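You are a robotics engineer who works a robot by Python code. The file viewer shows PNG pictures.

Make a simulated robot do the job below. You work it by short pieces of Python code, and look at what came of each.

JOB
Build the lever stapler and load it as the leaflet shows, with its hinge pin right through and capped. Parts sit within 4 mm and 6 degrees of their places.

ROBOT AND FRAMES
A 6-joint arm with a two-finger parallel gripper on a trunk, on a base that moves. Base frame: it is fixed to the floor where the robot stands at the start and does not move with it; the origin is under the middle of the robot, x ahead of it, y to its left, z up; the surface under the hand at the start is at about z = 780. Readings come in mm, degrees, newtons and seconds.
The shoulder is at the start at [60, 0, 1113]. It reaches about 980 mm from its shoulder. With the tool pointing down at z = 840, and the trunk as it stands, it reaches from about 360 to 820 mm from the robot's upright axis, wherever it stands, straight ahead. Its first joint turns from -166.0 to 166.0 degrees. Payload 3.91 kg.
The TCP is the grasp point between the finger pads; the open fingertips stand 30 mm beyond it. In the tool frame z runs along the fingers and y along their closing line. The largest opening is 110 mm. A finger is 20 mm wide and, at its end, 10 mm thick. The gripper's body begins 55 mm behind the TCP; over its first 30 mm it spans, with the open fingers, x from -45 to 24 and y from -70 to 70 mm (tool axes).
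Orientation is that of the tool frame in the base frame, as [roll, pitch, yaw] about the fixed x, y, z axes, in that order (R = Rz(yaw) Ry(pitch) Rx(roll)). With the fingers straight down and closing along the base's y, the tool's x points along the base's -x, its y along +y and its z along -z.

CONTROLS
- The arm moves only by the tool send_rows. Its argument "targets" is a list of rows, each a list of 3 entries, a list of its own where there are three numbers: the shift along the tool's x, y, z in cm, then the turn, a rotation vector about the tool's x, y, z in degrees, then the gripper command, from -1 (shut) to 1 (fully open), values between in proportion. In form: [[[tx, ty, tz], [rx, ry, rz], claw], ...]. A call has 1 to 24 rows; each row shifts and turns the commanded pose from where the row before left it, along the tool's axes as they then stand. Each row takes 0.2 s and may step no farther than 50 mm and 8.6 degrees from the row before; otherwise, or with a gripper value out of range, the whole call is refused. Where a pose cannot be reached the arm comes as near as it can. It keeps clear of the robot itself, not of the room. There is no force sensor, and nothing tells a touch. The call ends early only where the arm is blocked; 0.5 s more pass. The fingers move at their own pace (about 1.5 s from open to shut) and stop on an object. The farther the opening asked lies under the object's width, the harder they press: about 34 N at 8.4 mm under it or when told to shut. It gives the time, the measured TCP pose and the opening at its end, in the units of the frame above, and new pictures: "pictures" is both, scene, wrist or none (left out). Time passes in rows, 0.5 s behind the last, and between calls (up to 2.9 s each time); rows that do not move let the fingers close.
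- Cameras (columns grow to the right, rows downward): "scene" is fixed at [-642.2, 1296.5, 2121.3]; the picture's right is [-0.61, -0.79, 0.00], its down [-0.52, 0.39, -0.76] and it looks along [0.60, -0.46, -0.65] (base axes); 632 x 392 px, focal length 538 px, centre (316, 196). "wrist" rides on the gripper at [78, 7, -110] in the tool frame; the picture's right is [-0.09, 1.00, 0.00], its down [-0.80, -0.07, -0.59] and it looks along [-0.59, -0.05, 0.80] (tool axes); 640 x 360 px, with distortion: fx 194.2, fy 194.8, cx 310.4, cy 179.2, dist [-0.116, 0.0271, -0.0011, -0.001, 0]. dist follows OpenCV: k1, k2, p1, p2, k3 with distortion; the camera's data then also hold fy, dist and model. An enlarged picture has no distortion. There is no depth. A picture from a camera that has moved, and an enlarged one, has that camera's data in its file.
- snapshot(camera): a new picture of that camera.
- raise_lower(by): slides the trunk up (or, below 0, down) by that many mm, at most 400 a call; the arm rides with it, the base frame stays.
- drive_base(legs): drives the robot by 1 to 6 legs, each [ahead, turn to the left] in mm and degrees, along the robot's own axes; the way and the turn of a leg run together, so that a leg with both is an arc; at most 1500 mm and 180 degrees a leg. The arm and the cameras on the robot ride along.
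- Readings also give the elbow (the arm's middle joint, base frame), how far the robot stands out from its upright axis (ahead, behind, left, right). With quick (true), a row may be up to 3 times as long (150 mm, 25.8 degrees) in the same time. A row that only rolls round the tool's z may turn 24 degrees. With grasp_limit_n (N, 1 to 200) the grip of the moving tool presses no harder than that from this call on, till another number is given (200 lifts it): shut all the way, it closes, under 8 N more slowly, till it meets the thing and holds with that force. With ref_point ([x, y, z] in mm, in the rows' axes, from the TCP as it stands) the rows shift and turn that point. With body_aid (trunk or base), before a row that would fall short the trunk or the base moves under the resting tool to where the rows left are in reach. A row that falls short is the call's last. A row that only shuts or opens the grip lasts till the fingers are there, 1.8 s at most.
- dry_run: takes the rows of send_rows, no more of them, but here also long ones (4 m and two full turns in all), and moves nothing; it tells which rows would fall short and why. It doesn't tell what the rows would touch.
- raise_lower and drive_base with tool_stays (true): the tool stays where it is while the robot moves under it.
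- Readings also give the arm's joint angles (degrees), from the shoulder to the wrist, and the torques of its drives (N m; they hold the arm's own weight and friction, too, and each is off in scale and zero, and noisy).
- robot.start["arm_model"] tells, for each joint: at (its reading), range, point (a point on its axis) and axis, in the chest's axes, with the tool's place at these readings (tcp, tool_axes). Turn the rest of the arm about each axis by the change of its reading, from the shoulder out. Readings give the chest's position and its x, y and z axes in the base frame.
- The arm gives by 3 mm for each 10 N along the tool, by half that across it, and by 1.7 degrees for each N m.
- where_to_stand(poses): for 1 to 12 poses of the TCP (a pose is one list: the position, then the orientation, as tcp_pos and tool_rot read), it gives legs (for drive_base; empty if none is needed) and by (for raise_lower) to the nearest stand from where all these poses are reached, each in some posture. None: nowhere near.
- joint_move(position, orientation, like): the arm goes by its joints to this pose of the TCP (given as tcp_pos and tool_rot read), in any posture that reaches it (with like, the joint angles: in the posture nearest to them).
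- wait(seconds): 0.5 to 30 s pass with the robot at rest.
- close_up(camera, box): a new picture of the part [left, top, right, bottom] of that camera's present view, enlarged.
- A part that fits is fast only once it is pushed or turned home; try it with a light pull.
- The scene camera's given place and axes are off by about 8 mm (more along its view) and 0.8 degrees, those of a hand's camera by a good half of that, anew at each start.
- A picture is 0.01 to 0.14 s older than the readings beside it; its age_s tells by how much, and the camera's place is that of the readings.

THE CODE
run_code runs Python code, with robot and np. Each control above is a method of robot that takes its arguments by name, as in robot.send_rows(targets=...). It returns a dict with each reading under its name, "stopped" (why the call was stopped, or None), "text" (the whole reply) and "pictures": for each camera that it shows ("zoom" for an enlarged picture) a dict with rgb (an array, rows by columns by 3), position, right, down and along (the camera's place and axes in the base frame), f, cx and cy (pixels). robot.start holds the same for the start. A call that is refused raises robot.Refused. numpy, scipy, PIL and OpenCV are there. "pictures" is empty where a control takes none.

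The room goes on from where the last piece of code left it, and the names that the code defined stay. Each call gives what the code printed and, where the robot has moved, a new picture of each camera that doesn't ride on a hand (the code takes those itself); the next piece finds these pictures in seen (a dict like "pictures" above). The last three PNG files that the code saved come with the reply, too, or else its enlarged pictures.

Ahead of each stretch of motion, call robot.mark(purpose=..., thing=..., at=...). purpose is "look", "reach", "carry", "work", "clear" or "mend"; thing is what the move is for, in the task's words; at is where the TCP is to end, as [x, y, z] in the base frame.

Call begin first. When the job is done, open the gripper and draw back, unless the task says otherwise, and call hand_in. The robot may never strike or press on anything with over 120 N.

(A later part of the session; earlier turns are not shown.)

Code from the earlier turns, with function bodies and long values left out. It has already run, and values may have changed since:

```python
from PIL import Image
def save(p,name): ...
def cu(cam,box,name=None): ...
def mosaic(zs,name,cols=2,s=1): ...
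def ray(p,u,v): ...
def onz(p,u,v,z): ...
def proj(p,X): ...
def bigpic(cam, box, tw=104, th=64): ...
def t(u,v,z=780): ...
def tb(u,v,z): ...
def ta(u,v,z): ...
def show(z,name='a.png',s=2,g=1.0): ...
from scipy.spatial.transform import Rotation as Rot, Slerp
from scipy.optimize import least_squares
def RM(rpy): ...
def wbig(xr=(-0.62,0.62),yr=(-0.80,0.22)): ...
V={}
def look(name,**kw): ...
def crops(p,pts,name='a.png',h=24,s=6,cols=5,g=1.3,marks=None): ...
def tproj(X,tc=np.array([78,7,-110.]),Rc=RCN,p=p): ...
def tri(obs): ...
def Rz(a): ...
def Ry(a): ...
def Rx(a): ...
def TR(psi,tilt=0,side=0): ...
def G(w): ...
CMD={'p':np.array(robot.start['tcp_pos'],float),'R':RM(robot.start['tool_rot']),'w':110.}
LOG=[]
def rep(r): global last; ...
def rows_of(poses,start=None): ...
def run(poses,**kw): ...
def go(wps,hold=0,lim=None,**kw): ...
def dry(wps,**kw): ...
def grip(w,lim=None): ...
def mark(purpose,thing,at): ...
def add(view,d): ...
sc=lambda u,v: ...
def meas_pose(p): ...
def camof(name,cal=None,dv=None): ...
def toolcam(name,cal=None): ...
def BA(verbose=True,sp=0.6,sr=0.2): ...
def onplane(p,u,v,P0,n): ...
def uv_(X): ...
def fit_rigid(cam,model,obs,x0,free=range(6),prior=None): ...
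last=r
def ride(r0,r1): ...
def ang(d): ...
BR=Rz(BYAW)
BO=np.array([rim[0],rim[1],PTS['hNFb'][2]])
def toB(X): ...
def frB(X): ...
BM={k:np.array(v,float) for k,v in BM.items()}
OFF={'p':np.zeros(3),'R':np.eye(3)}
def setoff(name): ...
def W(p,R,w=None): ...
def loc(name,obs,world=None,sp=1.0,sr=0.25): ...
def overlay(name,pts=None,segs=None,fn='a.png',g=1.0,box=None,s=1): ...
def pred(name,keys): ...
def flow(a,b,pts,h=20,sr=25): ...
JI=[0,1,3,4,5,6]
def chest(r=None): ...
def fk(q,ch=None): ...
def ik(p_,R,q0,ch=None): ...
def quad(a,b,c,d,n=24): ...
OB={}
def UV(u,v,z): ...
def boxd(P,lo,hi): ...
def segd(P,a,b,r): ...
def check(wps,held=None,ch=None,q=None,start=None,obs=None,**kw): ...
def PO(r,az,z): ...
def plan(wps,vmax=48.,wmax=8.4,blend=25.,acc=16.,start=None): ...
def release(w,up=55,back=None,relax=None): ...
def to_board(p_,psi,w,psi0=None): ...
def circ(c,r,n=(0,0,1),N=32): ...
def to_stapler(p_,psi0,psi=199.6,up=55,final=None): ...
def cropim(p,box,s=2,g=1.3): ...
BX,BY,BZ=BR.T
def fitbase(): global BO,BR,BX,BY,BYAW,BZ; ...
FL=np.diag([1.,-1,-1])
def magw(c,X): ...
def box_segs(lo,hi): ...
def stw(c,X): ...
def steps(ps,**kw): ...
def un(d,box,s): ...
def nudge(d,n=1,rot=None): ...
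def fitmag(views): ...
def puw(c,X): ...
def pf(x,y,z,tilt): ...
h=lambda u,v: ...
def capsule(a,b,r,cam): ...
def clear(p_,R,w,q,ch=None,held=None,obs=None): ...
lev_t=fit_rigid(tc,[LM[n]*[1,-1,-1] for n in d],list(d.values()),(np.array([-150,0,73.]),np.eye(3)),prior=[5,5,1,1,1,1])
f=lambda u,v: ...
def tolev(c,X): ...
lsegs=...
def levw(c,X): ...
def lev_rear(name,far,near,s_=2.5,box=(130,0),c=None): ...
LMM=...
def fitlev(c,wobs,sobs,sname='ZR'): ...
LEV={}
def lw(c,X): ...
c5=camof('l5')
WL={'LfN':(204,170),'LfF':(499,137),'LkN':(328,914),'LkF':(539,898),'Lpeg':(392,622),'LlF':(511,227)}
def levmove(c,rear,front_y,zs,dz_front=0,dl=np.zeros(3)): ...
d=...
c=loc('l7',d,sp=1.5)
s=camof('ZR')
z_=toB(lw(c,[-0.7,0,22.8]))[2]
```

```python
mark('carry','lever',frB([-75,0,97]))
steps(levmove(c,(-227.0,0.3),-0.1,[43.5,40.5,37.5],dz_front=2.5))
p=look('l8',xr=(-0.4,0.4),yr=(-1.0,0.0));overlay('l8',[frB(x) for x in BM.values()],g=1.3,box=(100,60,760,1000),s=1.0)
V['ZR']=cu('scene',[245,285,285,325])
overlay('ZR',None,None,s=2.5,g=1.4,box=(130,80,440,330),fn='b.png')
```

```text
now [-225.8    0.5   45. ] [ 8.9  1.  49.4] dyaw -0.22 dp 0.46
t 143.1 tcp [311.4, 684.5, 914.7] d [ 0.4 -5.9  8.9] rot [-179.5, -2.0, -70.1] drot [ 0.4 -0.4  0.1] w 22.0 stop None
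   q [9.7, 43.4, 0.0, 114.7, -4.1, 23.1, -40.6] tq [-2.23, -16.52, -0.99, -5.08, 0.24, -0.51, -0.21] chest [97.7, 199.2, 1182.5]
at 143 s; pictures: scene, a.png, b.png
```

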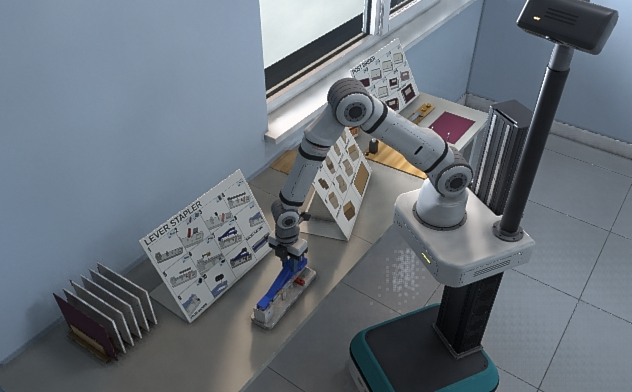

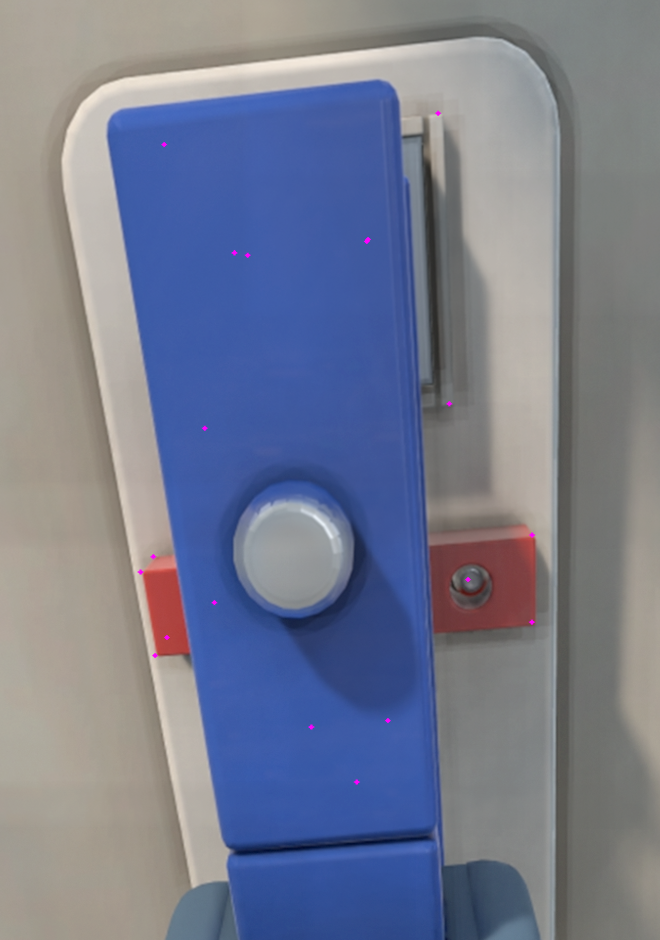

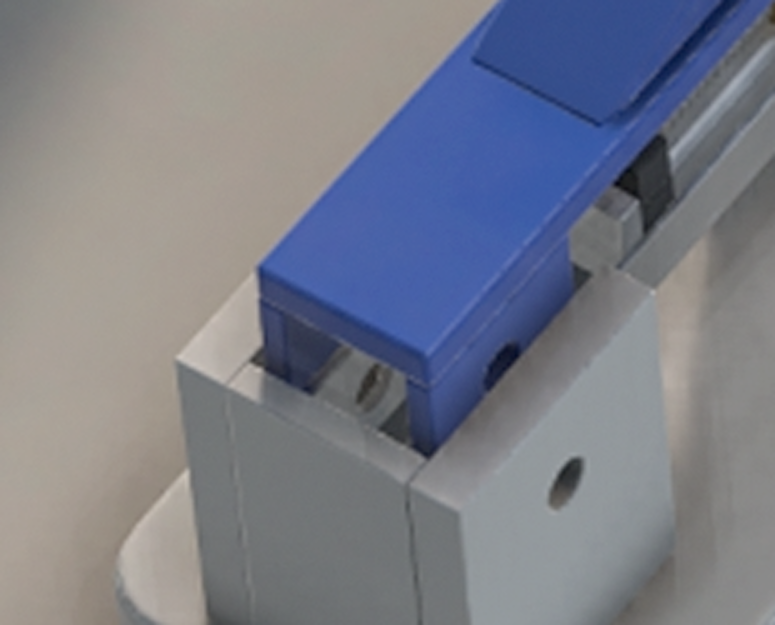

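```python
d=un({'rFF':(143,571),'rFH':(158,656),'rNF':(536,537),'rNH':(535,625),'rFFb':(155,558),'pegN':(471,580),'rimNF':(441,114),'rimNH':(451,405)},(100,60),1.0)
c=loc('l8',d,sp=1.5)
print('pred rear',toB(lw(c,[-0.7,0,0])),'front',toB(lw(c,[234,0,0])),'roll',np.degrees((c['R']@LEV['R'])[2,1]))
s=camof('ZR');z_=toB(lw(c,[-0.7,0,22.8]))[2]
for zz in (z_,z_+1): print([toB(onz(s,*uv,BO[2]+zz)) for uv in un({0:(257,269),1:(428,360)},(130,80),2.5).values()])
V['ZF']=cu('scene',[288,252,324,286])
mag2=[frB(q+[-226.8,0,24.0]) for q in box_segs((216,-8.3,0),(230.2,8.3,20.3))]
overlay('ZF',[frB(BM[k]) for k in ['rimNF','rimNH','rNF','rNH']],[lw(c,q) for q in lsegs]+mag2,s=2,g=1.5,box=(100,0,530,392))
overlay('ZF',None,None,s=2,g=1.5,box=(100,0,530,392),fn='b.png')
show(cu('scene',[254,298,278,316]),'c.png',1.5,1.8)
```

```text
dv [ 0.5 -0.  -0.4 -0.  -0.   0. ] res [-0.1  1.9 -0.7  0.5 -1.  -0.8 -0.4 -1.6  0.6 -0.5 -0.3  0.7  0.6  0.1  1.3 -0.2]
off [ 0.9 -5.6  8.3] [ 0.5 -0.3  0.2]
pred rear [-226.1    0.1   42.9] front [ 8.6 -0.9 43.2] roll 0.30331027832250135
[array([-226.3,   13.2,   65.7]), array([-226.2,  -12.4,   65.7])]
[array([-226.9,   12.6,   66.7]), array([-226.8,  -13. ,   66.7])]
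at 143 s; pictures: a.png, b.png, c.png
```

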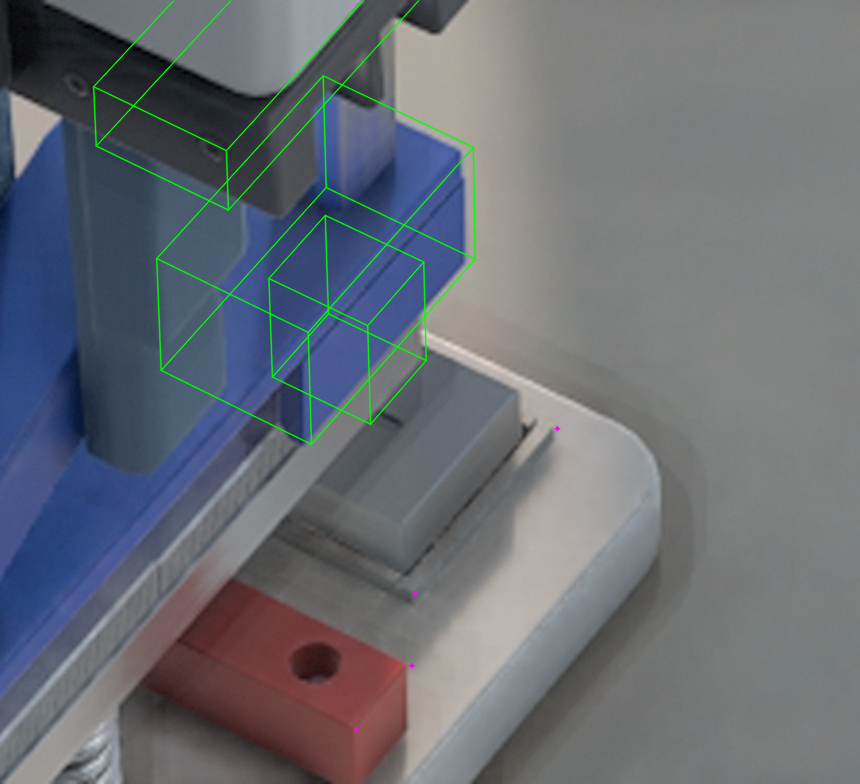

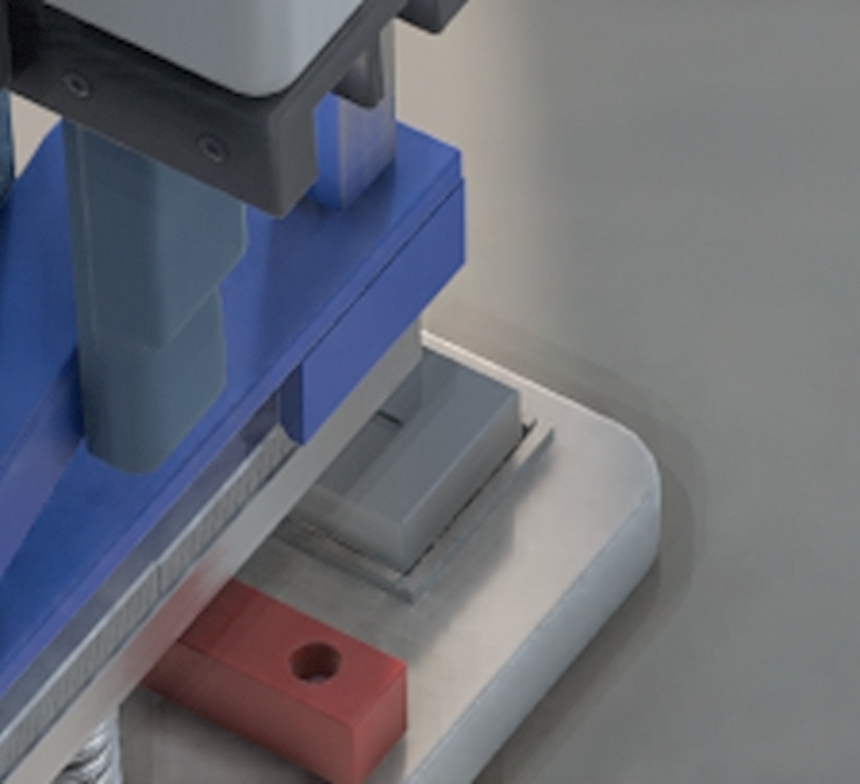

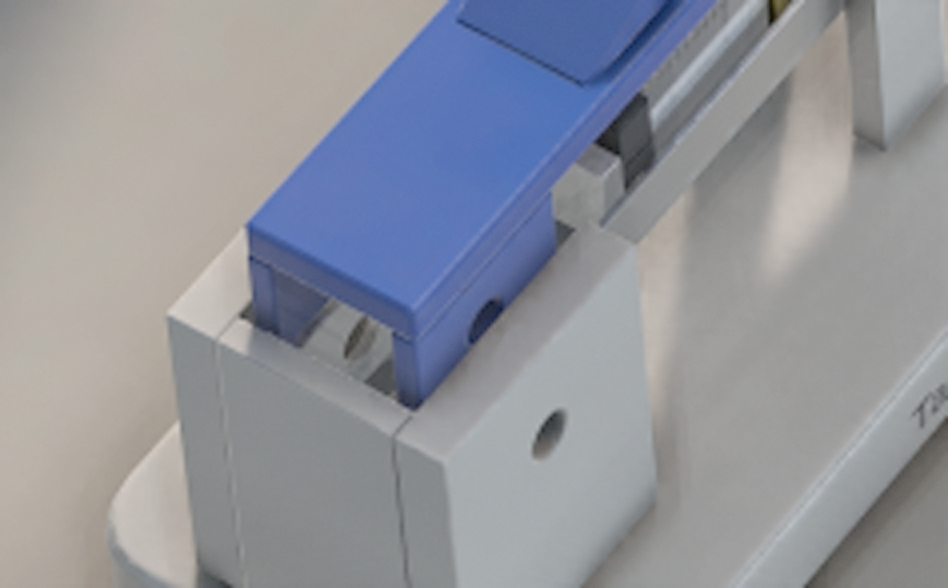

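```python
def jac(q,pt):
    p0,R0,_=fk(q);l=R0.T@(pt-p0);Jm=np.zeros((6,6))
    for i in range(6):
        dq=np.zeros(6);dq[i]=0.01;p1,R1,_=fk(q+dq)
        Jm[:3,i]=((p1+R1@l)-pt)/1000/np.radians(0.01);Jm[3:,i]=Rot.from_matrix(R1@R0.T).as_rotvec()/np.radians(0.01)
    return Jm
def wrench(free,pt,r=None):
    r=r or last;q=np.array(r['joint angles'])[JI];dt=np.array(r['joint torques'])[JI]-free
    Jm=jac(q,pt);sg=np.array([0.5,0.7,0.5,0.08,0.1,0.06])
    A=np.vstack([Jm.T/sg[:,None],np.diag([1/30]*3+[1/1.]*3)]);w=np.linalg.lstsq(A,np.r_[dt/sg,np.zeros(6)],rcond=None)[0]
    with np.printoptions(precision=2): print('force by arm (base-local)',w[:3]@BR,'moment',w[3:]@BR)
fr=np.mean([np.array(r['joint torques'])[JI] for cm,r in LOG if r['t'] in (139.2,140.3,142.3)],0);print(fr)
wrench(fr,lw(c,[150,0,0]));wrench(fr,lw(camof('l6'),[150,0,0]),[r for cm,r in LOG if r['t']==141.3][0])
Image.fromarray(np.hstack([cropim(cu('scene',[256,300,272,314]),(100,0,540,392),2,1.4),cropim(V['ZL3'],(130,200,400,392),3,1.4)[:,:].repeat(1,0)[:576].copy() if False else np.zeros((784,10,3),np.uint8)])).save('a.png')
Image.fromarray(cropim(V['ZL3'],(130,220,400,392),4,1.4)).save('b.png')
```

```text
[  0.2 -19.8  -4.4  -0.   -0.   -0.2]
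force by arm (base-local) [-6.65 -0.43 -8.12] moment [-0.21 -0.97  0.04]
force by arm (base-local) [-0.36  0.13 -4.21] moment [-0.04 -0.43  0.04]
at 143 s; pictures: a.png, b.png
```

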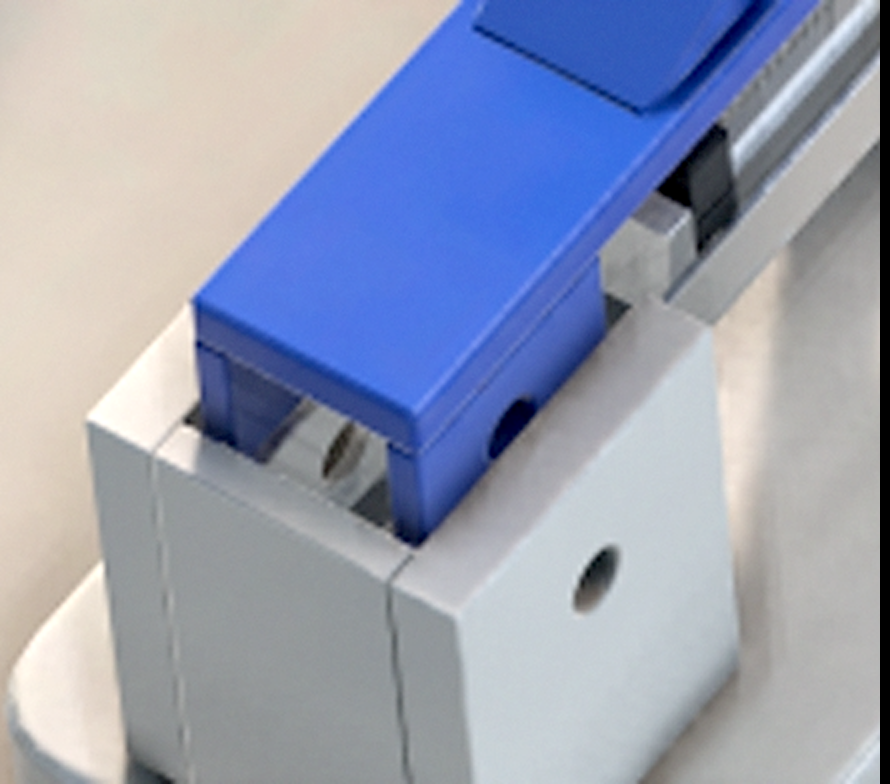

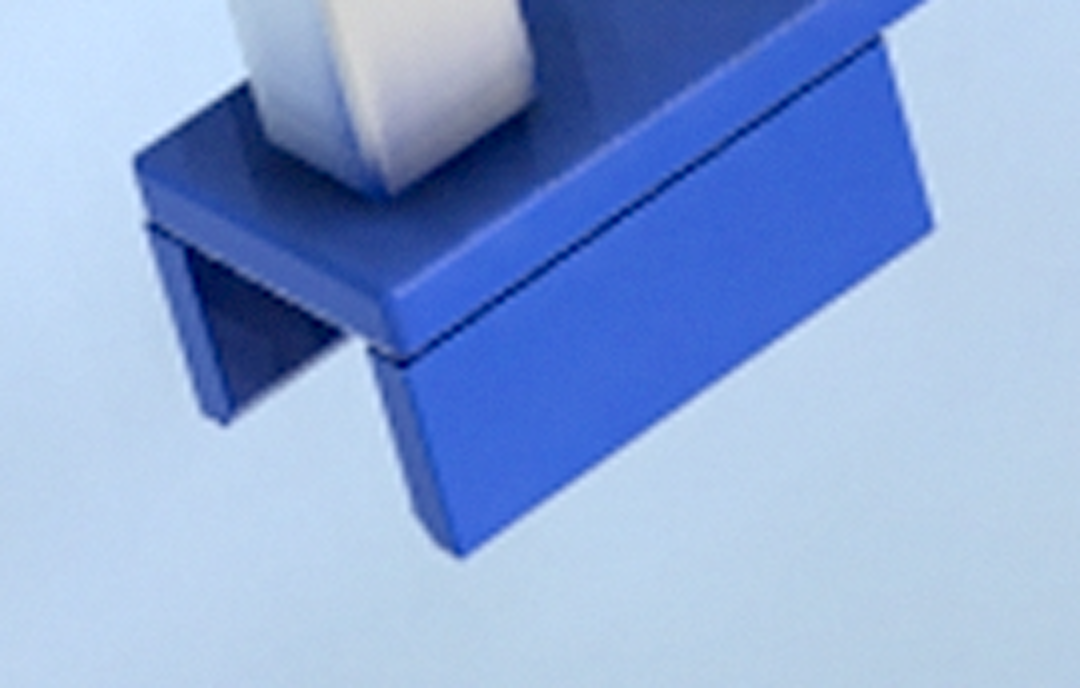

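```python
mark('mend','lever',frB([-75,0,110]))
p0,R0=CMD['p'].copy(),CMD['R'].copy();Q=Rz(-0.12)
run([(p0+BX*1.2+BY*0.5+[0,0,4.0],Q@R0,CMD['w']),(p0+BX*1.2+BY*1.0+[0,0,4.2],Q@R0,CMD['w']),(p0+BX*1.2+BY*1.0+[0,0,1.5],Q@R0,CMD['w']),(p0+BX*1.2+BY*1.0+[0,0,-0.5],Q@R0,CMD['w'])])
wrench(fr,lw(c,[150,0,0]))
p=look('l9',xr=(-0.4,0.4),yr=(-1.0,0.0));overlay('l9',[frB(x) for x in BM.values()],g=1.3,box=(100,60,760,1000),s=1.0)
V['ZR']=cu('scene',[245,285,285,325])
overlay('ZR',None,None,s=2.5,g=1.4,box=(130,80,440,330),fn='b.png')
```

```text
t 144.2 tcp [314.2, 685.9, 911.1] d [ 1.9 -3.7  5.8] rot [-179.8, -2.6, -69.9] drot [-0.3 -0.3  0.4] w 22.0 stop None
   q [9.8, 44.0, 0.0, 114.1, -4.7, 23.7, -40.3] tq [0.78, -19.95, -1.75, -4.7, -0.25, -0.06, 0.07] chest [97.1, 199.4, 1182.0]
force by arm (base-local) [ 0.26  1.07 -0.01] moment [ 0.5  -0.57 -0.2 ]
at 144 s; pictures: scene, a.png, b.png
```

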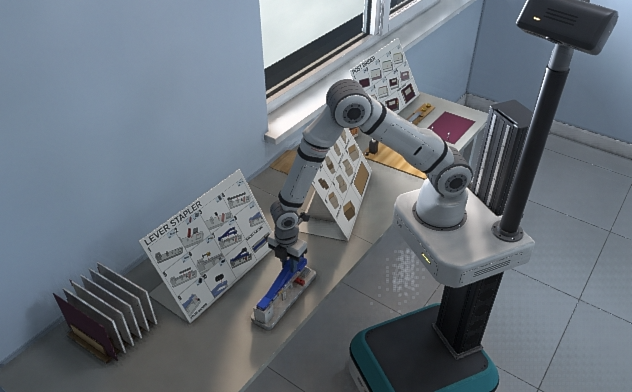

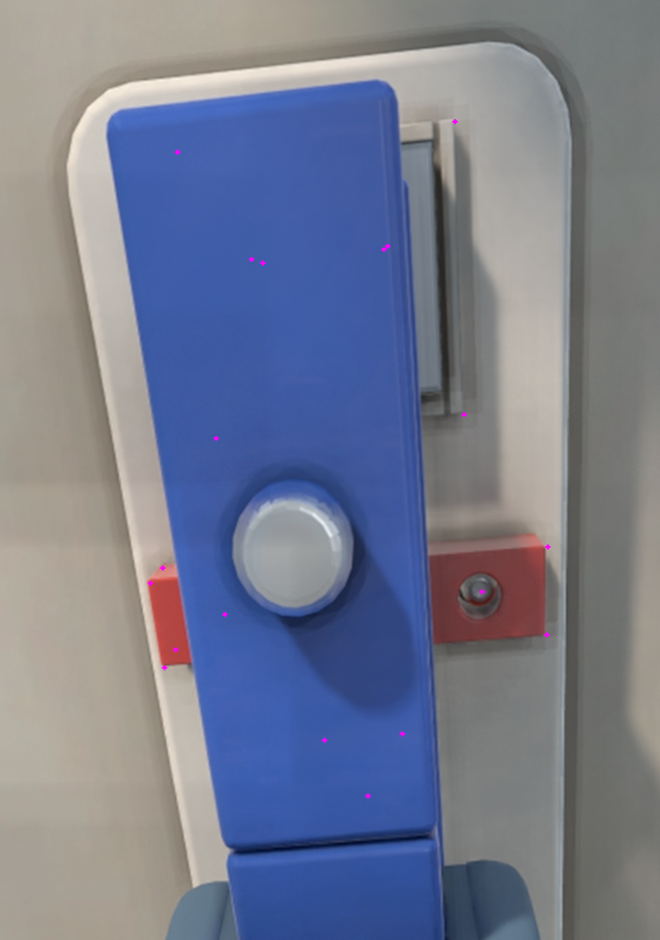

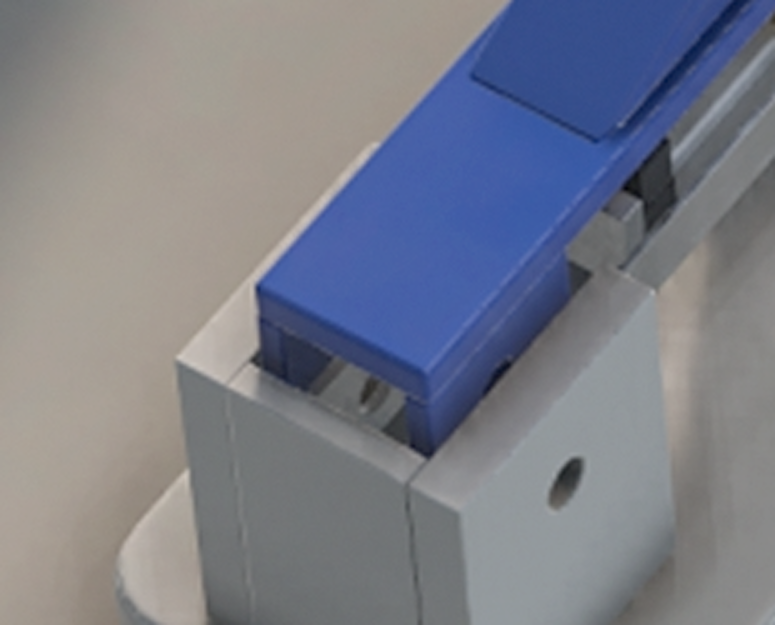

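```python
d=un({'rFF':(149,580),'rFH':(163,666),'rNF':(546,545),'rNH':(544,634),'rFFb':(161,567),'pegN':(480,590),'rimNF':(453,119),'rimNH':(462,413)},(100,60),1.0)
c=loc('l9',d,sp=1.5)
print('pred rear',toB(lw(c,[-0.7,0,0])),'front',toB(lw(c,[234,0,0])))
s=camof('ZR');z_=toB(lw(c,[-0.7,0,22.8]))[2]
for zz in (z_,z_+1): print([toB(onz(s,*uv,BO[2]+zz)) for uv in un({0:(256,286),1:(427,376)},(130,80),2.5).values()])
mark('carry','lever',frB([-75,0,97]))
nudge(-BX*1.0+[0,0,-9.5],3)
wrench(fr,lw(c,[150,0,0]))
p=look('l10',xr=(-0.4,0.4),yr=(-1.0,0.0));overlay('l10',[frB(x) for x in BM.values()],g=1.3,box=(100,60,760,1000),s=1.0)
V['ZR']=cu('scene',[245,285,285,325])
overlay('ZR',None,None,s=2.5,g=1.4,box=(130,80,440,330),fn='b.png')
```

```text
dv [-0.3  0.1  0.1  0.  -0.   0. ] res [-0.5  1.3 -0.4 -0.2 -0.2  0.1  0.9 -0.8 -0.1 -0.8  0.2  0.1  0.   0.7  0.2 -0.2]
off [ 1.  -4.1  5. ] [-0.1 -0.3  0.4]
pred rear [-225.5    1.1   37.7] front [ 9.2  0.7 40.3]
[array([-225.3,   14.6,   60.5]), array([-225.1,  -11. ,   60.5])]
[array([-225.9,   14. ,   61.5]), array([-225.7,  -11.5,   61.5])]
t 145.3 tcp [312.7, 686.7, 899.6] d [ 0.7 -3.8  3.8] rot [-179.8, -2.7, -69.9] drot [-0.4 -0.4  0.4] w 22.0 stop None
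   q [9.7, 45.5, 0.0, 113.5, -5.1, 23.0, -39.8] tq [0.11, -21.06, -1.2, -4.82, -0.09, -0.43, -0.08] chest [97.0, 199.2, 1182.0]
force by arm (base-local) [ 0.1  -0.51  1.63] moment [ 0.61  0.14 -0.05]
at 145 s; pictures: scene, a.png, b.png
```

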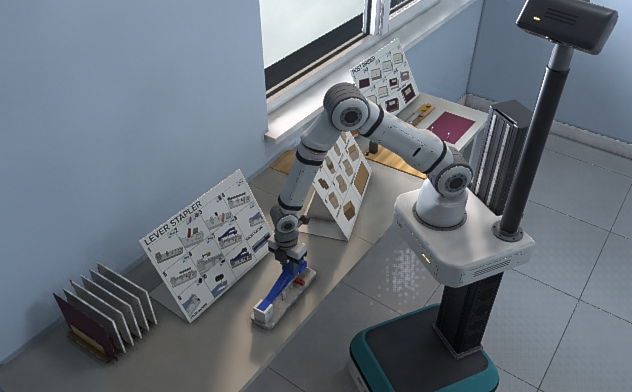

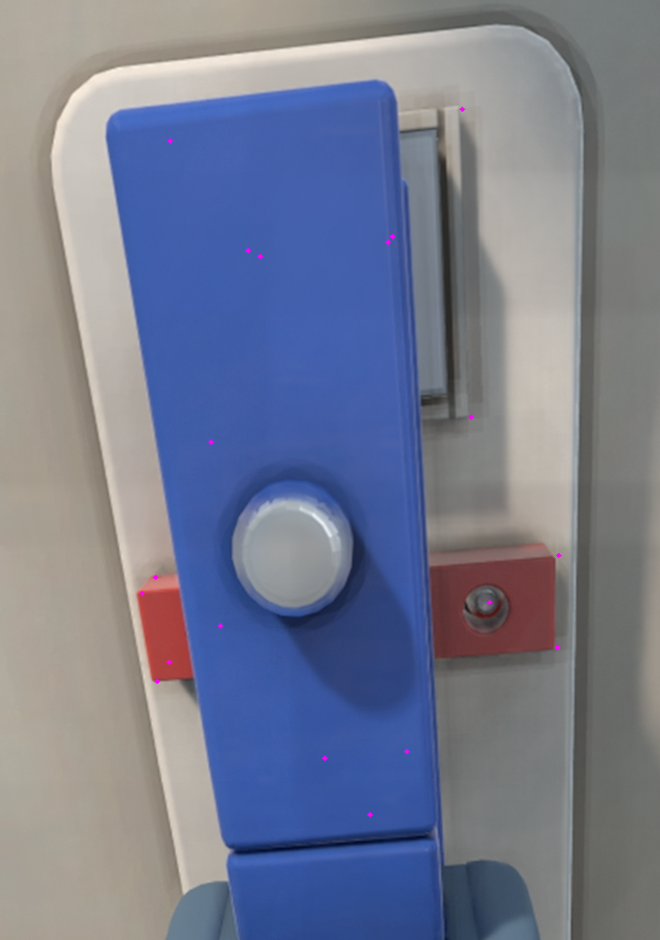

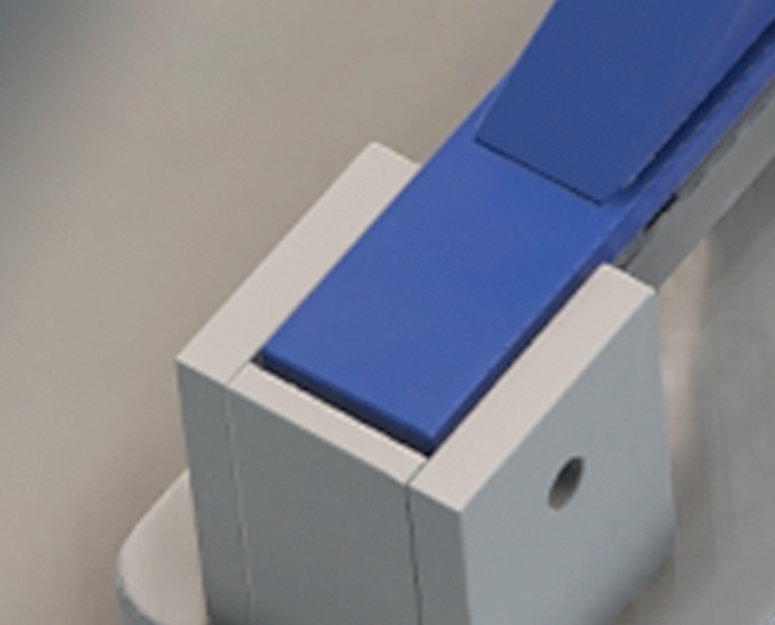

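```python
d=un({'rFF':(139,592),'rFH':(153,681),'rNF':(556,556),'rNH':(555,648),'rFFb':(152,578),'pegN':(487,602),'rimNF':(459,107),'rimNH':(469,417)},(100,60),1.0)
c=loc('l10',d,sp=1.5)
print('pred rear',toB(lw(c,[-0.7,0,0])),'front',toB(lw(c,[234,0,0])))
s=camof('ZR');z_=toB(lw(c,[-0.7,0,22.8]))[2]
for zz in (z_,z_+1): print([toB(onz(s,*uv,BO[2]+zz)) for uv in un({0:(262,352),1:(433,441)},(130,80),2.5).values()])
V['ZF']=cu('scene',[288,252,324,286])
overlay('ZF',[frB(BM[k]) for k in ['rimNF','rimNH','rNF','rNH']],[lw(c,q) for q in lsegs]+mag2,s=2,g=1.5,box=(100,0,530,392))
show(cu('scene',[254,298,278,316]),'b.png',1.5,1.8)
```

```text
dv [-0.5 -0.  -0.7 -0.  -0.   0.1] res [-0.5  1.   0.5  0.3  0.3 -0.5 -0.2 -0.4 -0.  -1.  -0.   0.4  0.6  0.4 -0.7 -0.3]
off [ 1.5 -4.3  3.1] [-0.5 -0.3  0.5]
pred rear [-225.7    1.2   25.4] front [ 8.9  1.  29.4]
[array([-225.6,   14.6,   48.2]), array([-225.2,  -10.9,   48.2])]
[array([-226.2,   14.1,   49.2]), array([-225.8,  -11.5,   49.2])]
at 145 s; pictures: a.png, b.png
```

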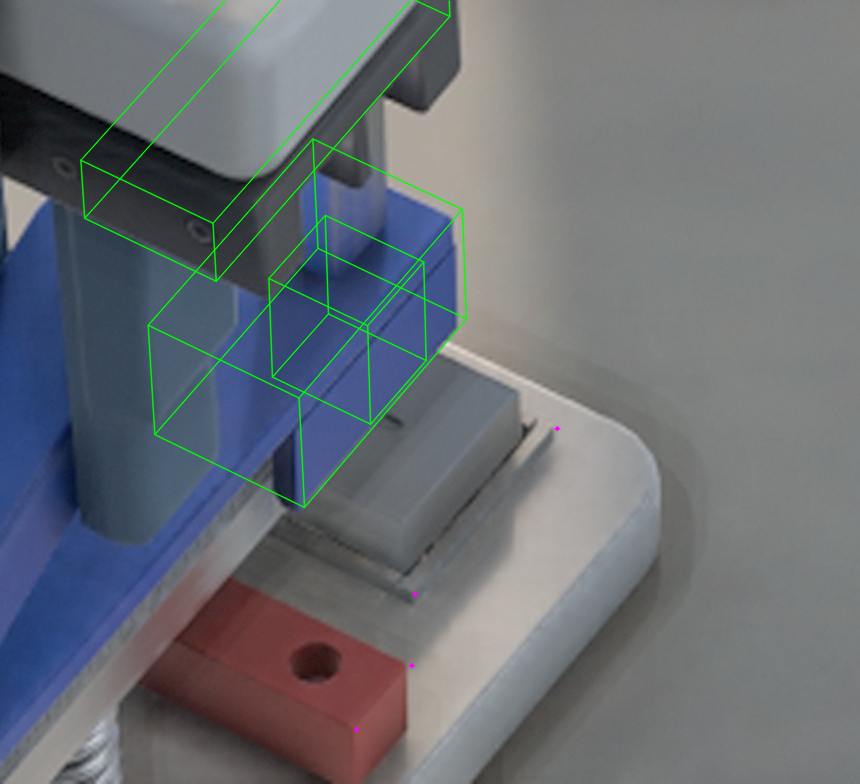

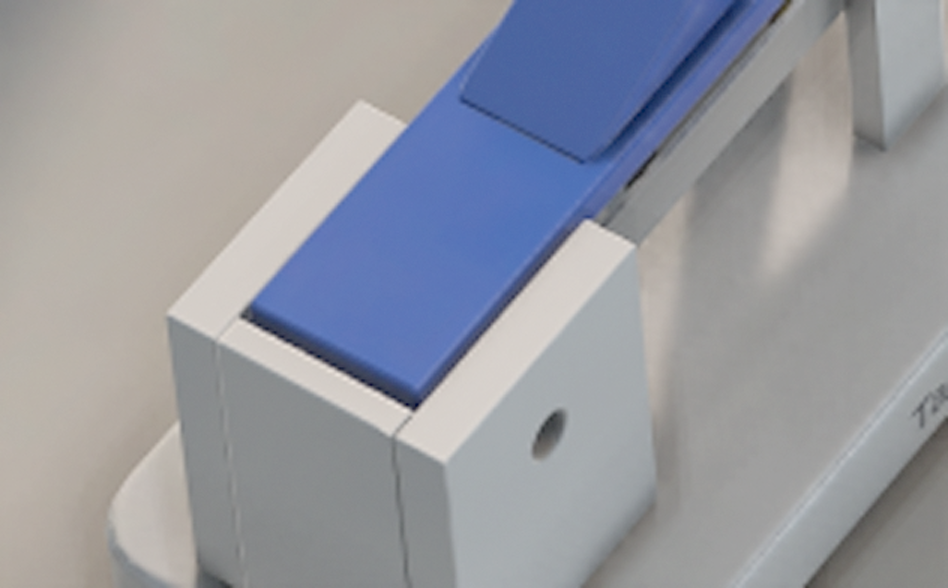

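```python
nudge(-BX*1.8-BY*0.5+[0,0,-0.8],2,rot=BY*0.45)
wrench(fr,lw(c,[150,0,0]))
p=look('l11',xr=(-0.4,0.4),yr=(-1.0,0.0));overlay('l11',[frB(x) for x in BM.values()],g=1.3,box=(100,60,760,800),s=1.0)
V['ZR0']=V['ZR'];V['ZR']=cu('scene',[245,285,285,325])
overlay('ZR',None,None,s=2.5,g=1.4,box=(130,80,440,330),fn='b.png')
o_=flow('ZR0','ZR',{'rear':(300,250),'crease':(340,150),'block':(212,228),'hole':(356,273)},h=9,sr=10)
```

```text
t 146.0 tcp [311.9, 685.6, 898.3] d [ 1.  -6.5  3.3] rot [-179.5, -2.3, -70.2] drot [-0.3 -0.7  0.1] w 22.0 stop None
   q [9.5, 45.5, 0.0, 113.9, -5.3, 22.2, -39.1] tq [-2.42, -20.06, -0.83, -5.34, 0.22, -0.7, -0.24] chest [97.3, 198.9, 1182.0]
force by arm (base-local) [-4.86 -2.63 -1.01] moment [ 0.43 -0.27  0.08]
rear 0.0 0.1 0.99; crease -1.0 -0.0 0.99; block 0.0 0.0 1.0; hole 0.0 0.0 1.0;
at 146 s; pictures: scene, a.png, b.png
```

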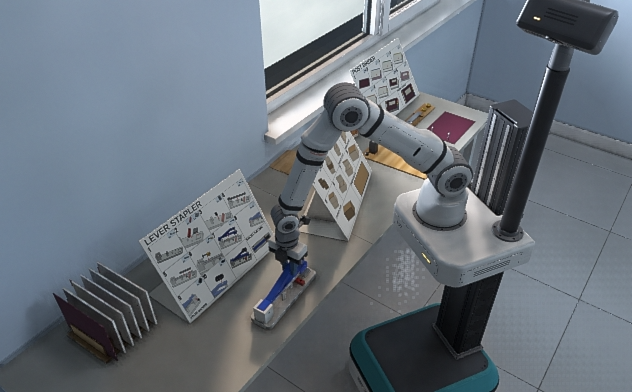

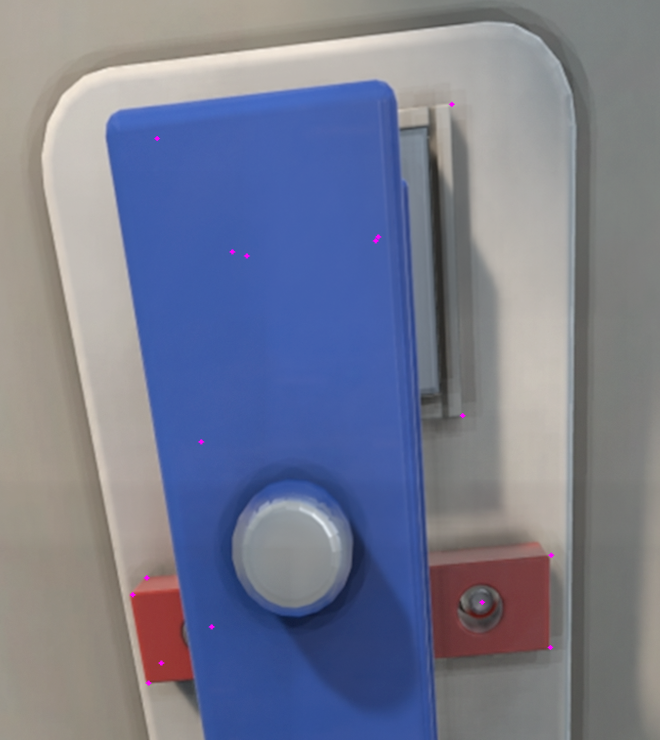

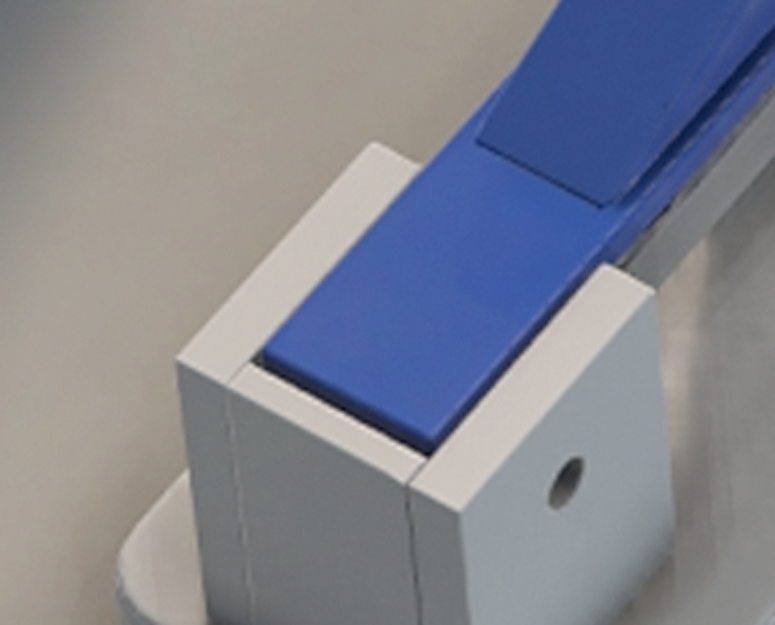

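```python
print(CMD,OFF)
print(list(V.keys()))
print(OB)
z=cu('scene',[0,0,632,392])
show(z,'cur.png')
```

```text
{'p': array([310.9, 692.1, 895. ]), 'R': array([[ 0.3, -0.9,  0. ],
       [-0.9, -0.3, -0. ],
       [ 0. ,  0. , -1. ]]), 'w': 0.0} {'p': array([ 1.5, -4.3,  3.1]), 'R': array([[ 1., -0., -0.],
       [ 0.,  1.,  0.],
       [ 0., -0.,  1.]])}
['s0', 's1', 's2', 'ZB', 'ZA', 'T', 's3', 't0', 't1', 't2', 't3', 't4', 's4', 's5', 't5', 't6', 'ZB2', 't7', 's6', 's7', 't8', 't9', 't10', 'ZM1', 'ZM2', 'm0', 'm0w', 'm1', 'm2', 'ZM3', 'm3', 'm4', 'ZM4', 'ZM5', 'm5', 'ZM6', 's8', 's9', 'u0', 'u1', 'u2', 'ZM7', 'u3', 'ZM8', 'u4', 's10', 's11', 'u5', 'u6', 'u7', 'ZM9', 's12', 's13', 'p0', 'p1', 'ZP', 'p2', 'p3', 'ZP2', 'p4', 'ZM10', 'ZL', 'ZH', 'ZC', 'l0', 'l1', 'l2', 'l3', 'ZL2', 'ZL3', 'l4', 'ZL4', 'ZR', 'l5', 'l6', 'l7', 'l8', 'ZF', 'l9', 'l10', 'l11', 'ZR0']
{'leaf': array([[ 398.2, 1002.5,  781. ],
       [ 401.4,  991. ,  781. ],
       [ 404.6,  979.5,  781. ],
       ...,
       [ 615.1,  717.7, 1010. ],
       [ 615.1,  717.7, 1010. ],
       [ 615.1,  717.7, 1010. ]], shape=(6290, 3)), 'cart': array([[370.8, 393.9, 781. ],
       [377.9, 384.2, 781. ],
       [384.9, 374.6, 781. ],
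       ...,
       [724.2, 232.2, 781. ],
       [746.6, 201.3, 781. ],
       [769. , 170.5, 781. ]], shape=(1440, 3)), 'post': array([[ 828.2, -153.7,  781. ],
       [ 831.2, -165.1,  781. ],
       [ 834.2, -176.4,  781. ],
       ...,
       [1105.1, -505.2,  781. ],
       [1114.7, -541.4,  781. ],
       [1124.3, -577.6,  781. ]], shape=(1440, 3)), 'holder': array([[699.9, -51.2, 790. ],
       [699.4, -50. , 790. ],
       [699. , -48.8, 790. ],
       ...,
       [704.3, -26.5, 857. ],
       [703.1, -27.6, 857. ],
       [702.2, -28.8, 857. ]], shape=(2370, 3)), 'wall': array([[ 672.3, 1182.8,  781. ],
       [ 675.2, 1173.1,  781. ],
       [ 678. , 1163.3,  781. ],
       ...,
       [ 833.1,  625.9, 1500. ],
       [ 835.9,  616.1, 1500. ],
       [ 838.7,  606.4, 1500. ]], shape=(3600, 3))}
at 146 s; pictures: cur.png
```

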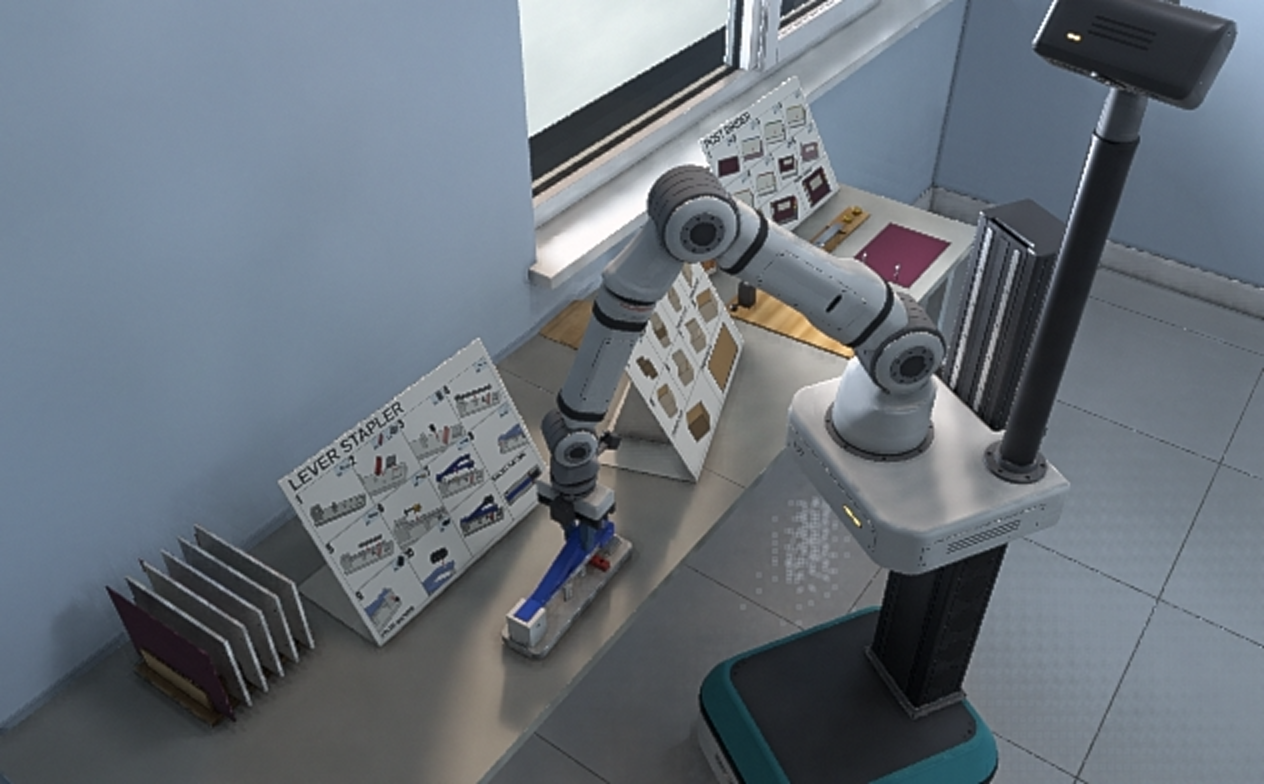

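```python
import dis,io
def d(f):
    print('-----',f.__name__)
    out=[]
    for i in dis.get_instructions(f):
        if i.opname in('RESUME','CACHE','PUSH_NULL','PRECALL','COPY_FREE_VARS','MAKE_CELL','NOP'):continue
        a=i.argrepr
        if hasattr(i.argval,'co_name'): a='<code>'
        op=i.opname
        s={'LOAD_FAST':'','LOAD_GLOBAL':'','LOAD_CONST':'','LOAD_DEREF':'','LOAD_ATTR':'.','LOAD_METHOD':'.','STORE_FAST':'=>','BINARY_OP':'','BINARY_SUBSCR':'[]','CALL':'CALL%s'%i.arg}.get(op,op+':')
        out.append(s+a.replace('NULL + ','').replace('NULL|self + ',''))
    print(' '.join(out))
for f in [release,nudge,go,steps,run,grip,to_board,to_stapler,ride,PO,W,check,mark]:
    d(f)
z=cu('scene',[135,165,285,325]); show(z,'cur.png',s=2)
```

```text
----- release
CMD 'p' [] relax POP_JUMP_IF_NOT_NONE:to L1 0 JUMP_FORWARD:to L2 np .array + NULL|self relax CALL1 + =>p0 relax POP_JUMP_IF_NOT_NONE:to L3 BUILD_LIST: JUMP_FORWARD:to L4 p0 CMD 'R' [] CMD 'w' [] BUILD_TUPLE: BUILD_LIST: =>ps LOAD_FAST_LOAD_FAST:ps, p0 CMD 'R' [] w BUILD_TUPLE: BUILD_LIST: += =>ps ps plan + NULL LOAD_FAST_LOAD_FAST:p0, back POP_JUMP_IF_NOT_NONE:to L5 np .array + NULL|self 0 0 up BUILD_LIST: CALL1 JUMP_FORWARD:to L6 np .array + NULL|self back CALL1 + None w BUILD_TUPLE: BUILD_LIST: p0 CMD 'R' [] w ('p', 'R', 'w') BUILD_CONST_KEY_MAP: 12 ('start', 'acc') CALL_KW: += =>ps run + NULL ps CALL1 RETURN_VALUE:
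----- nudge
BUILD_LIST: =>ps range + NULL n CALL1 GET_ITER: FOR_ITER:to L4 =>i rot POP_JUMP_IF_NOT_NONE:to L2 CMD 'R' [] JUMP_FORWARD:to L3 Rot .from_rotvec + NULL|self np .array + NULL|self rot CALL1 i 1 + * n / True ('degrees',) CALL_KW: .as_matrix + NULL|self CALL0 CMD 'R' [] @ =>R ps .append + NULL|self CMD 'p' [] np .array + NULL|self d CALL1 i 1 + * n / + R CMD 'w' [] BUILD_TUPLE: CALL1 POP_TOP: JUMP_BACKWARD:to L1 END_FOR: POP_TOP: run + NULL ps CALL1 RETURN_VALUE:
----- go
plan + NULL wps BUILD_TUPLE: BUILD_MAP: kw DICT_MERGE: CALL_FUNCTION_EX: STORE_FAST_LOAD_FAST:poses, poses poses -1 [] BUILD_LIST: hold * += =>poses run + NULL poses BUILD_TUPLE: BUILD_MAP: lim POP_JUMP_IF_NOT_NONE:to L1 BUILD_MAP: DICT_MERGE: CALL_FUNCTION_EX: RETURN_VALUE: 'grasp_limit_n' lim BUILD_MAP: DICT_MERGE: CALL_FUNCTION_EX: RETURN_VALUE:
----- steps
run + NULL ps GET_ITER: LOAD_FAST_AND_CLEAR:p_ LOAD_FAST_AND_CLEAR:R SWAP: BUILD_LIST: SWAP: GET_ITER: FOR_ITER:to L2 UNPACK_SEQUENCE: STORE_FAST_STORE_FAST:p_, R W + NULL LOAD_FAST_LOAD_FAST:p_, R CALL2 0 [] W + NULL LOAD_FAST_LOAD_FAST:p_, R CALL2 1 [] CMD 'w' [] BUILD_TUPLE: LIST_APPEND: JUMP_BACKWARD:to L1 END_FOR: POP_TOP: SWAP: =>R =>p_ BUILD_TUPLE: BUILD_MAP: kw DICT_MERGE: CALL_FUNCTION_EX: RETURN_VALUE: SWAP: POP_TOP: SWAP: =>R =>p_ RERAISE:
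----- run
int + NULL np .ceil + NULL|self len + NULL poses CALL1 24 / CALL1 CALL1 =>n int + NULL np .ceil + NULL|self len + NULL poses CALL1 n / CALL1 CALL1 =>k range + NULL 0 len + NULL poses CALL1 k CALL3 GET_ITER: FOR_ITER:to L3 =>i LOAD_FAST_LOAD_FAST:poses, i LOAD_FAST_LOAD_FAST:i, k + BINARY_SLICE: =>ch robot .send_rows () 'targets' rows_of + NULL ch CALL1 BUILD_MAP: kw DICT_MERGE: CALL_FUNCTION_EX: =>r CMD .update + NULL|self ch -1 [] 0 [] ch -1 [] 1 [] ch -1 [] 2 [] ('p', 'R', 'w') CALL_KW: POP_TOP: rep + NULL r CALL1 POP_TOP: r 'stopped' [] TO_BOOL: POP_JUMP_IF_TRUE:to L2 np .linalg .norm + NULL|self np .array + NULL|self r 'tcp_pos' [] CALL1 CMD 'p' [] - CALL1 12 COMPARE_OP:bool(>) POP_JUMP_IF_TRUE:to L2 JUMP_BACKWARD:to L1 print + NULL r 'text' [] CALL1 POP_TOP: RuntimeError + NULL 'stopped' CALL1 RAISE_VARARGS: END_FOR: POP_TOP: LOAD_FAST_CHECK:r RETURN_VALUE:
----- grip
run + NULL CMD 'p' [] CMD 'R' [] w BUILD_TUPLE: BUILD_LIST: BUILD_TUPLE: BUILD_MAP: lim POP_JUMP_IF_NOT_NONE:to L1 BUILD_MAP: DICT_MERGE: CALL_FUNCTION_EX: RETURN_VALUE: 'grasp_limit_n' lim BUILD_MAP: DICT_MERGE: CALL_FUNCTION_EX: RETURN_VALUE:
----- to_board
psi0 POP_JUMP_IF_NONE:to L1 psi0 JUMP_FORWARD:to L2 199.6 STORE_DEREF:psi0 psi psi0 BUILD_TUPLE: <code> MAKE_FUNCTION: SET_FUNCTION_ATTRIBUTE:closure =>f PO + NULL 390 46 1035 CALL3 f 0.2 CALL1 w BUILD_TUPLE: PO + NULL 385 10 1035 CALL3 f 0.5 CALL1 w BUILD_TUPLE: np .array + NULL|self p_ CALL1 0.55 * 0.45 PO + NULL 385 0 1035 CALL3 * + BUILD_LIST: (0, 0, 25) LIST_EXTEND: + f 0.8 CALL1 w BUILD_TUPLE: p_ TR + NULL psi CALL1 w BUILD_TUPLE: BUILD_LIST: RETURN_VALUE:
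----- to_stapler
psi psi0 BUILD_TUPLE: <code> MAKE_FUNCTION: SET_FUNCTION_ATTRIBUTE:closure =>f CMD 'p' [] =>p0 p0 0 0 up BUILD_LIST: + None None BUILD_TUPLE: p0 0 0 up BUILD_LIST: + 0.55 * 0.45 PO + NULL 385 0 1035 CALL3 * + BUILD_LIST: (0, 0, 25) LIST_EXTEND: + f 0.2 CALL1 None BUILD_TUPLE: PO + NULL 385 10 1035 CALL3 f 0.5 CALL1 None BUILD_TUPLE: PO + NULL 390 46 1035 CALL3 f 0.8 CALL1 None BUILD_TUPLE: BUILD_LIST: RETURN_VALUE:
----- ride
np .array + NULL|self r0 'chest axes' [] CALL1 .T =>A0 np .array + NULL|self r1 'chest axes' [] CALL1 .T =>A1 Rot .from_matrix + NULL|self LOAD_FAST_LOAD_FAST:A1, A0 .T @ CALL1 .as_matrix + NULL|self CALL0 =>Q Q CMD 'p' [] np .array + NULL|self r0 'chest position' [] CALL1 - @ np .array + NULL|self r1 'chest position' [] CALL1 + CMD 'p' STORE_SUBSCR: Q CMD 'R' [] @ CMD 'R' STORE_SUBSCR: RETURN_CONST:None
----- PO
chest + NULL CALL0 0 [] =>o np .array + NULL|self o 0 [] r np .cos + NULL|self np .radians + NULL|self az CALL1 CALL1 * + o 1 [] r np .sin + NULL|self np .radians + NULL|self az CALL1 CALL1 * + z BUILD_LIST: CALL1 RETURN_VALUE:
----- W
np .array + NULL|self p CALL1 OFF 'p' [] - OFF 'R' [] .T R @ w BUILD_TUPLE: RETURN_VALUE:
----- check
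plan + NULL wps BUILD_TUPLE: 'start' start BUILD_MAP: kw DICT_MERGE: CALL_FUNCTION_EX: STORE_FAST_LOAD_FAST:poses, q POP_JUMP_IF_NOT_NONE:to L1 np .array + NULL|self last 'joint angles' [] CALL1 JI [] JUMP_FORWARD:to L2 q =>q BUILD_MAP: =>best BUILD_LIST: =>Q enumerate + NULL poses CALL1 GET_ITER: FOR_ITER:to L9 UNPACK_SEQUENCE: =>i UNPACK_SEQUENCE: STORE_FAST_STORE_FAST:p_, R =>w ik + NULL LOAD_FAST_LOAD_FAST:p_, R LOAD_FAST_LOAD_FAST:q, ch CALL4 UNPACK_SEQUENCE: STORE_FAST_STORE_FAST:q, e Q .append + NULL|self q CALL1 POP_TOP: e 1 COMPARE_OP:bool(>) POP_JUMP_IF_TRUE:to L4 q RG None None BUILD_SLICE: 0 BUILD_TUPLE: [] 1 + COMPARE_OP:< .any + NULL|self CALL0 TO_BOOL: POP_JUMP_IF_TRUE:to L4 q RG None None BUILD_SLICE: 1 BUILD_TUPLE: [] 1 - COMPARE_OP:> .any + NULL|self CALL0 TO_BOOL: POP_JUMP_IF_FALSE:to L5 print + NULL 'row' i 'unreach' LOAD_FAST_LOAD_FAST:e, q CALL5 POP_TOP: clear + NULL LOAD_FAST_LOAD_FAST:p_, R LOAD_FAST_LOAD_FAST:w, q LOAD_FAST_LOAD_FAST:ch, held obs CALL7 .items + NULL|self CALL0 GET_ITER: FOR_ITER:to L8 UNPACK_SEQUENCE: =>k =>v LOAD_FAST_LOAD_FAST:k, best CONTAINS_OP: POP_JUMP_IF_TRUE:to L7 v LOAD_FAST_LOAD_FAST:best, k [] 0 [] COMPARE_OP:bool(<) POP_JUMP_IF_TRUE:to L7 JUMP_BACKWARD:to L6 v i BUILD_TUPLE: LOAD_FAST_LOAD_FAST:best, k STORE_SUBSCR: JUMP_BACKWARD:to L6 END_FOR: POP_TOP: JUMP_BACKWARD:to L3 END_FOR: POP_TOP: np .array + NULL|self Q CALL1 =>Q print + NULL len + NULL poses CALL1 'rows; min clear' sorted + NULL best .items + NULL|self CALL0 <code> MAKE_FUNCTION: ('key',) CALL_KW: None 4 BINARY_SLICE: GET_ITER: LOAD_FAST_AND_CLEAR:k LOAD_FAST_AND_CLEAR:v SWAP: BUILD_LIST: SWAP: GET_ITER: FOR_ITER:to L11 UNPACK_SEQUENCE: =>k =>v k round + NULL v 0 [] CALL1 v 1 [] BUILD_TUPLE: LIST_APPEND: JUMP_BACKWARD:to L10 END_FOR: POP_TOP: SWAP: =>v =>k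 '\n  qend' q 'maxdq' len + NULL Q CALL1 1 COMPARE_OP:bool(>) POP_JUMP_IF_FALSE:to L12 np .abs + NULL|self np .diff + NULL|self Q 0 ('axis',) CALL_KW: CALL1 .max + NULL|self 0 CALL1 JUMP_FORWARD:to L13 0 'q5min' np .abs + NULL|self Q None None BUILD_SLICE: 4 BUILD_TUPLE: [] CALL1 .min + NULL|self CALL0 .round + NULL|self CALL0 CALL9 POP_TOP: q RETURN_VALUE: SWAP: POP_TOP: SWAP: =>v =>k RERAISE:
----- mark
robot .mark + NULL|self LOAD_FAST_LOAD_FAST:purpose, thing at GET_ITER: LOAD_FAST_AND_CLEAR:x SWAP: BUILD_LIST: SWAP: GET_ITER: FOR_ITER:to L2 =>x float + NULL x CALL1 LIST_APPEND: JUMP_BACKWARD:to L1 END_FOR: POP_TOP: SWAP: =>x ('purpose', 'thing', 'at') CALL_KW: POP_TOP: RETURN_CONST:None SWAP: POP_TOP: SWAP: =>x RERAISE:
at 146 s; pictures: cur.png
```

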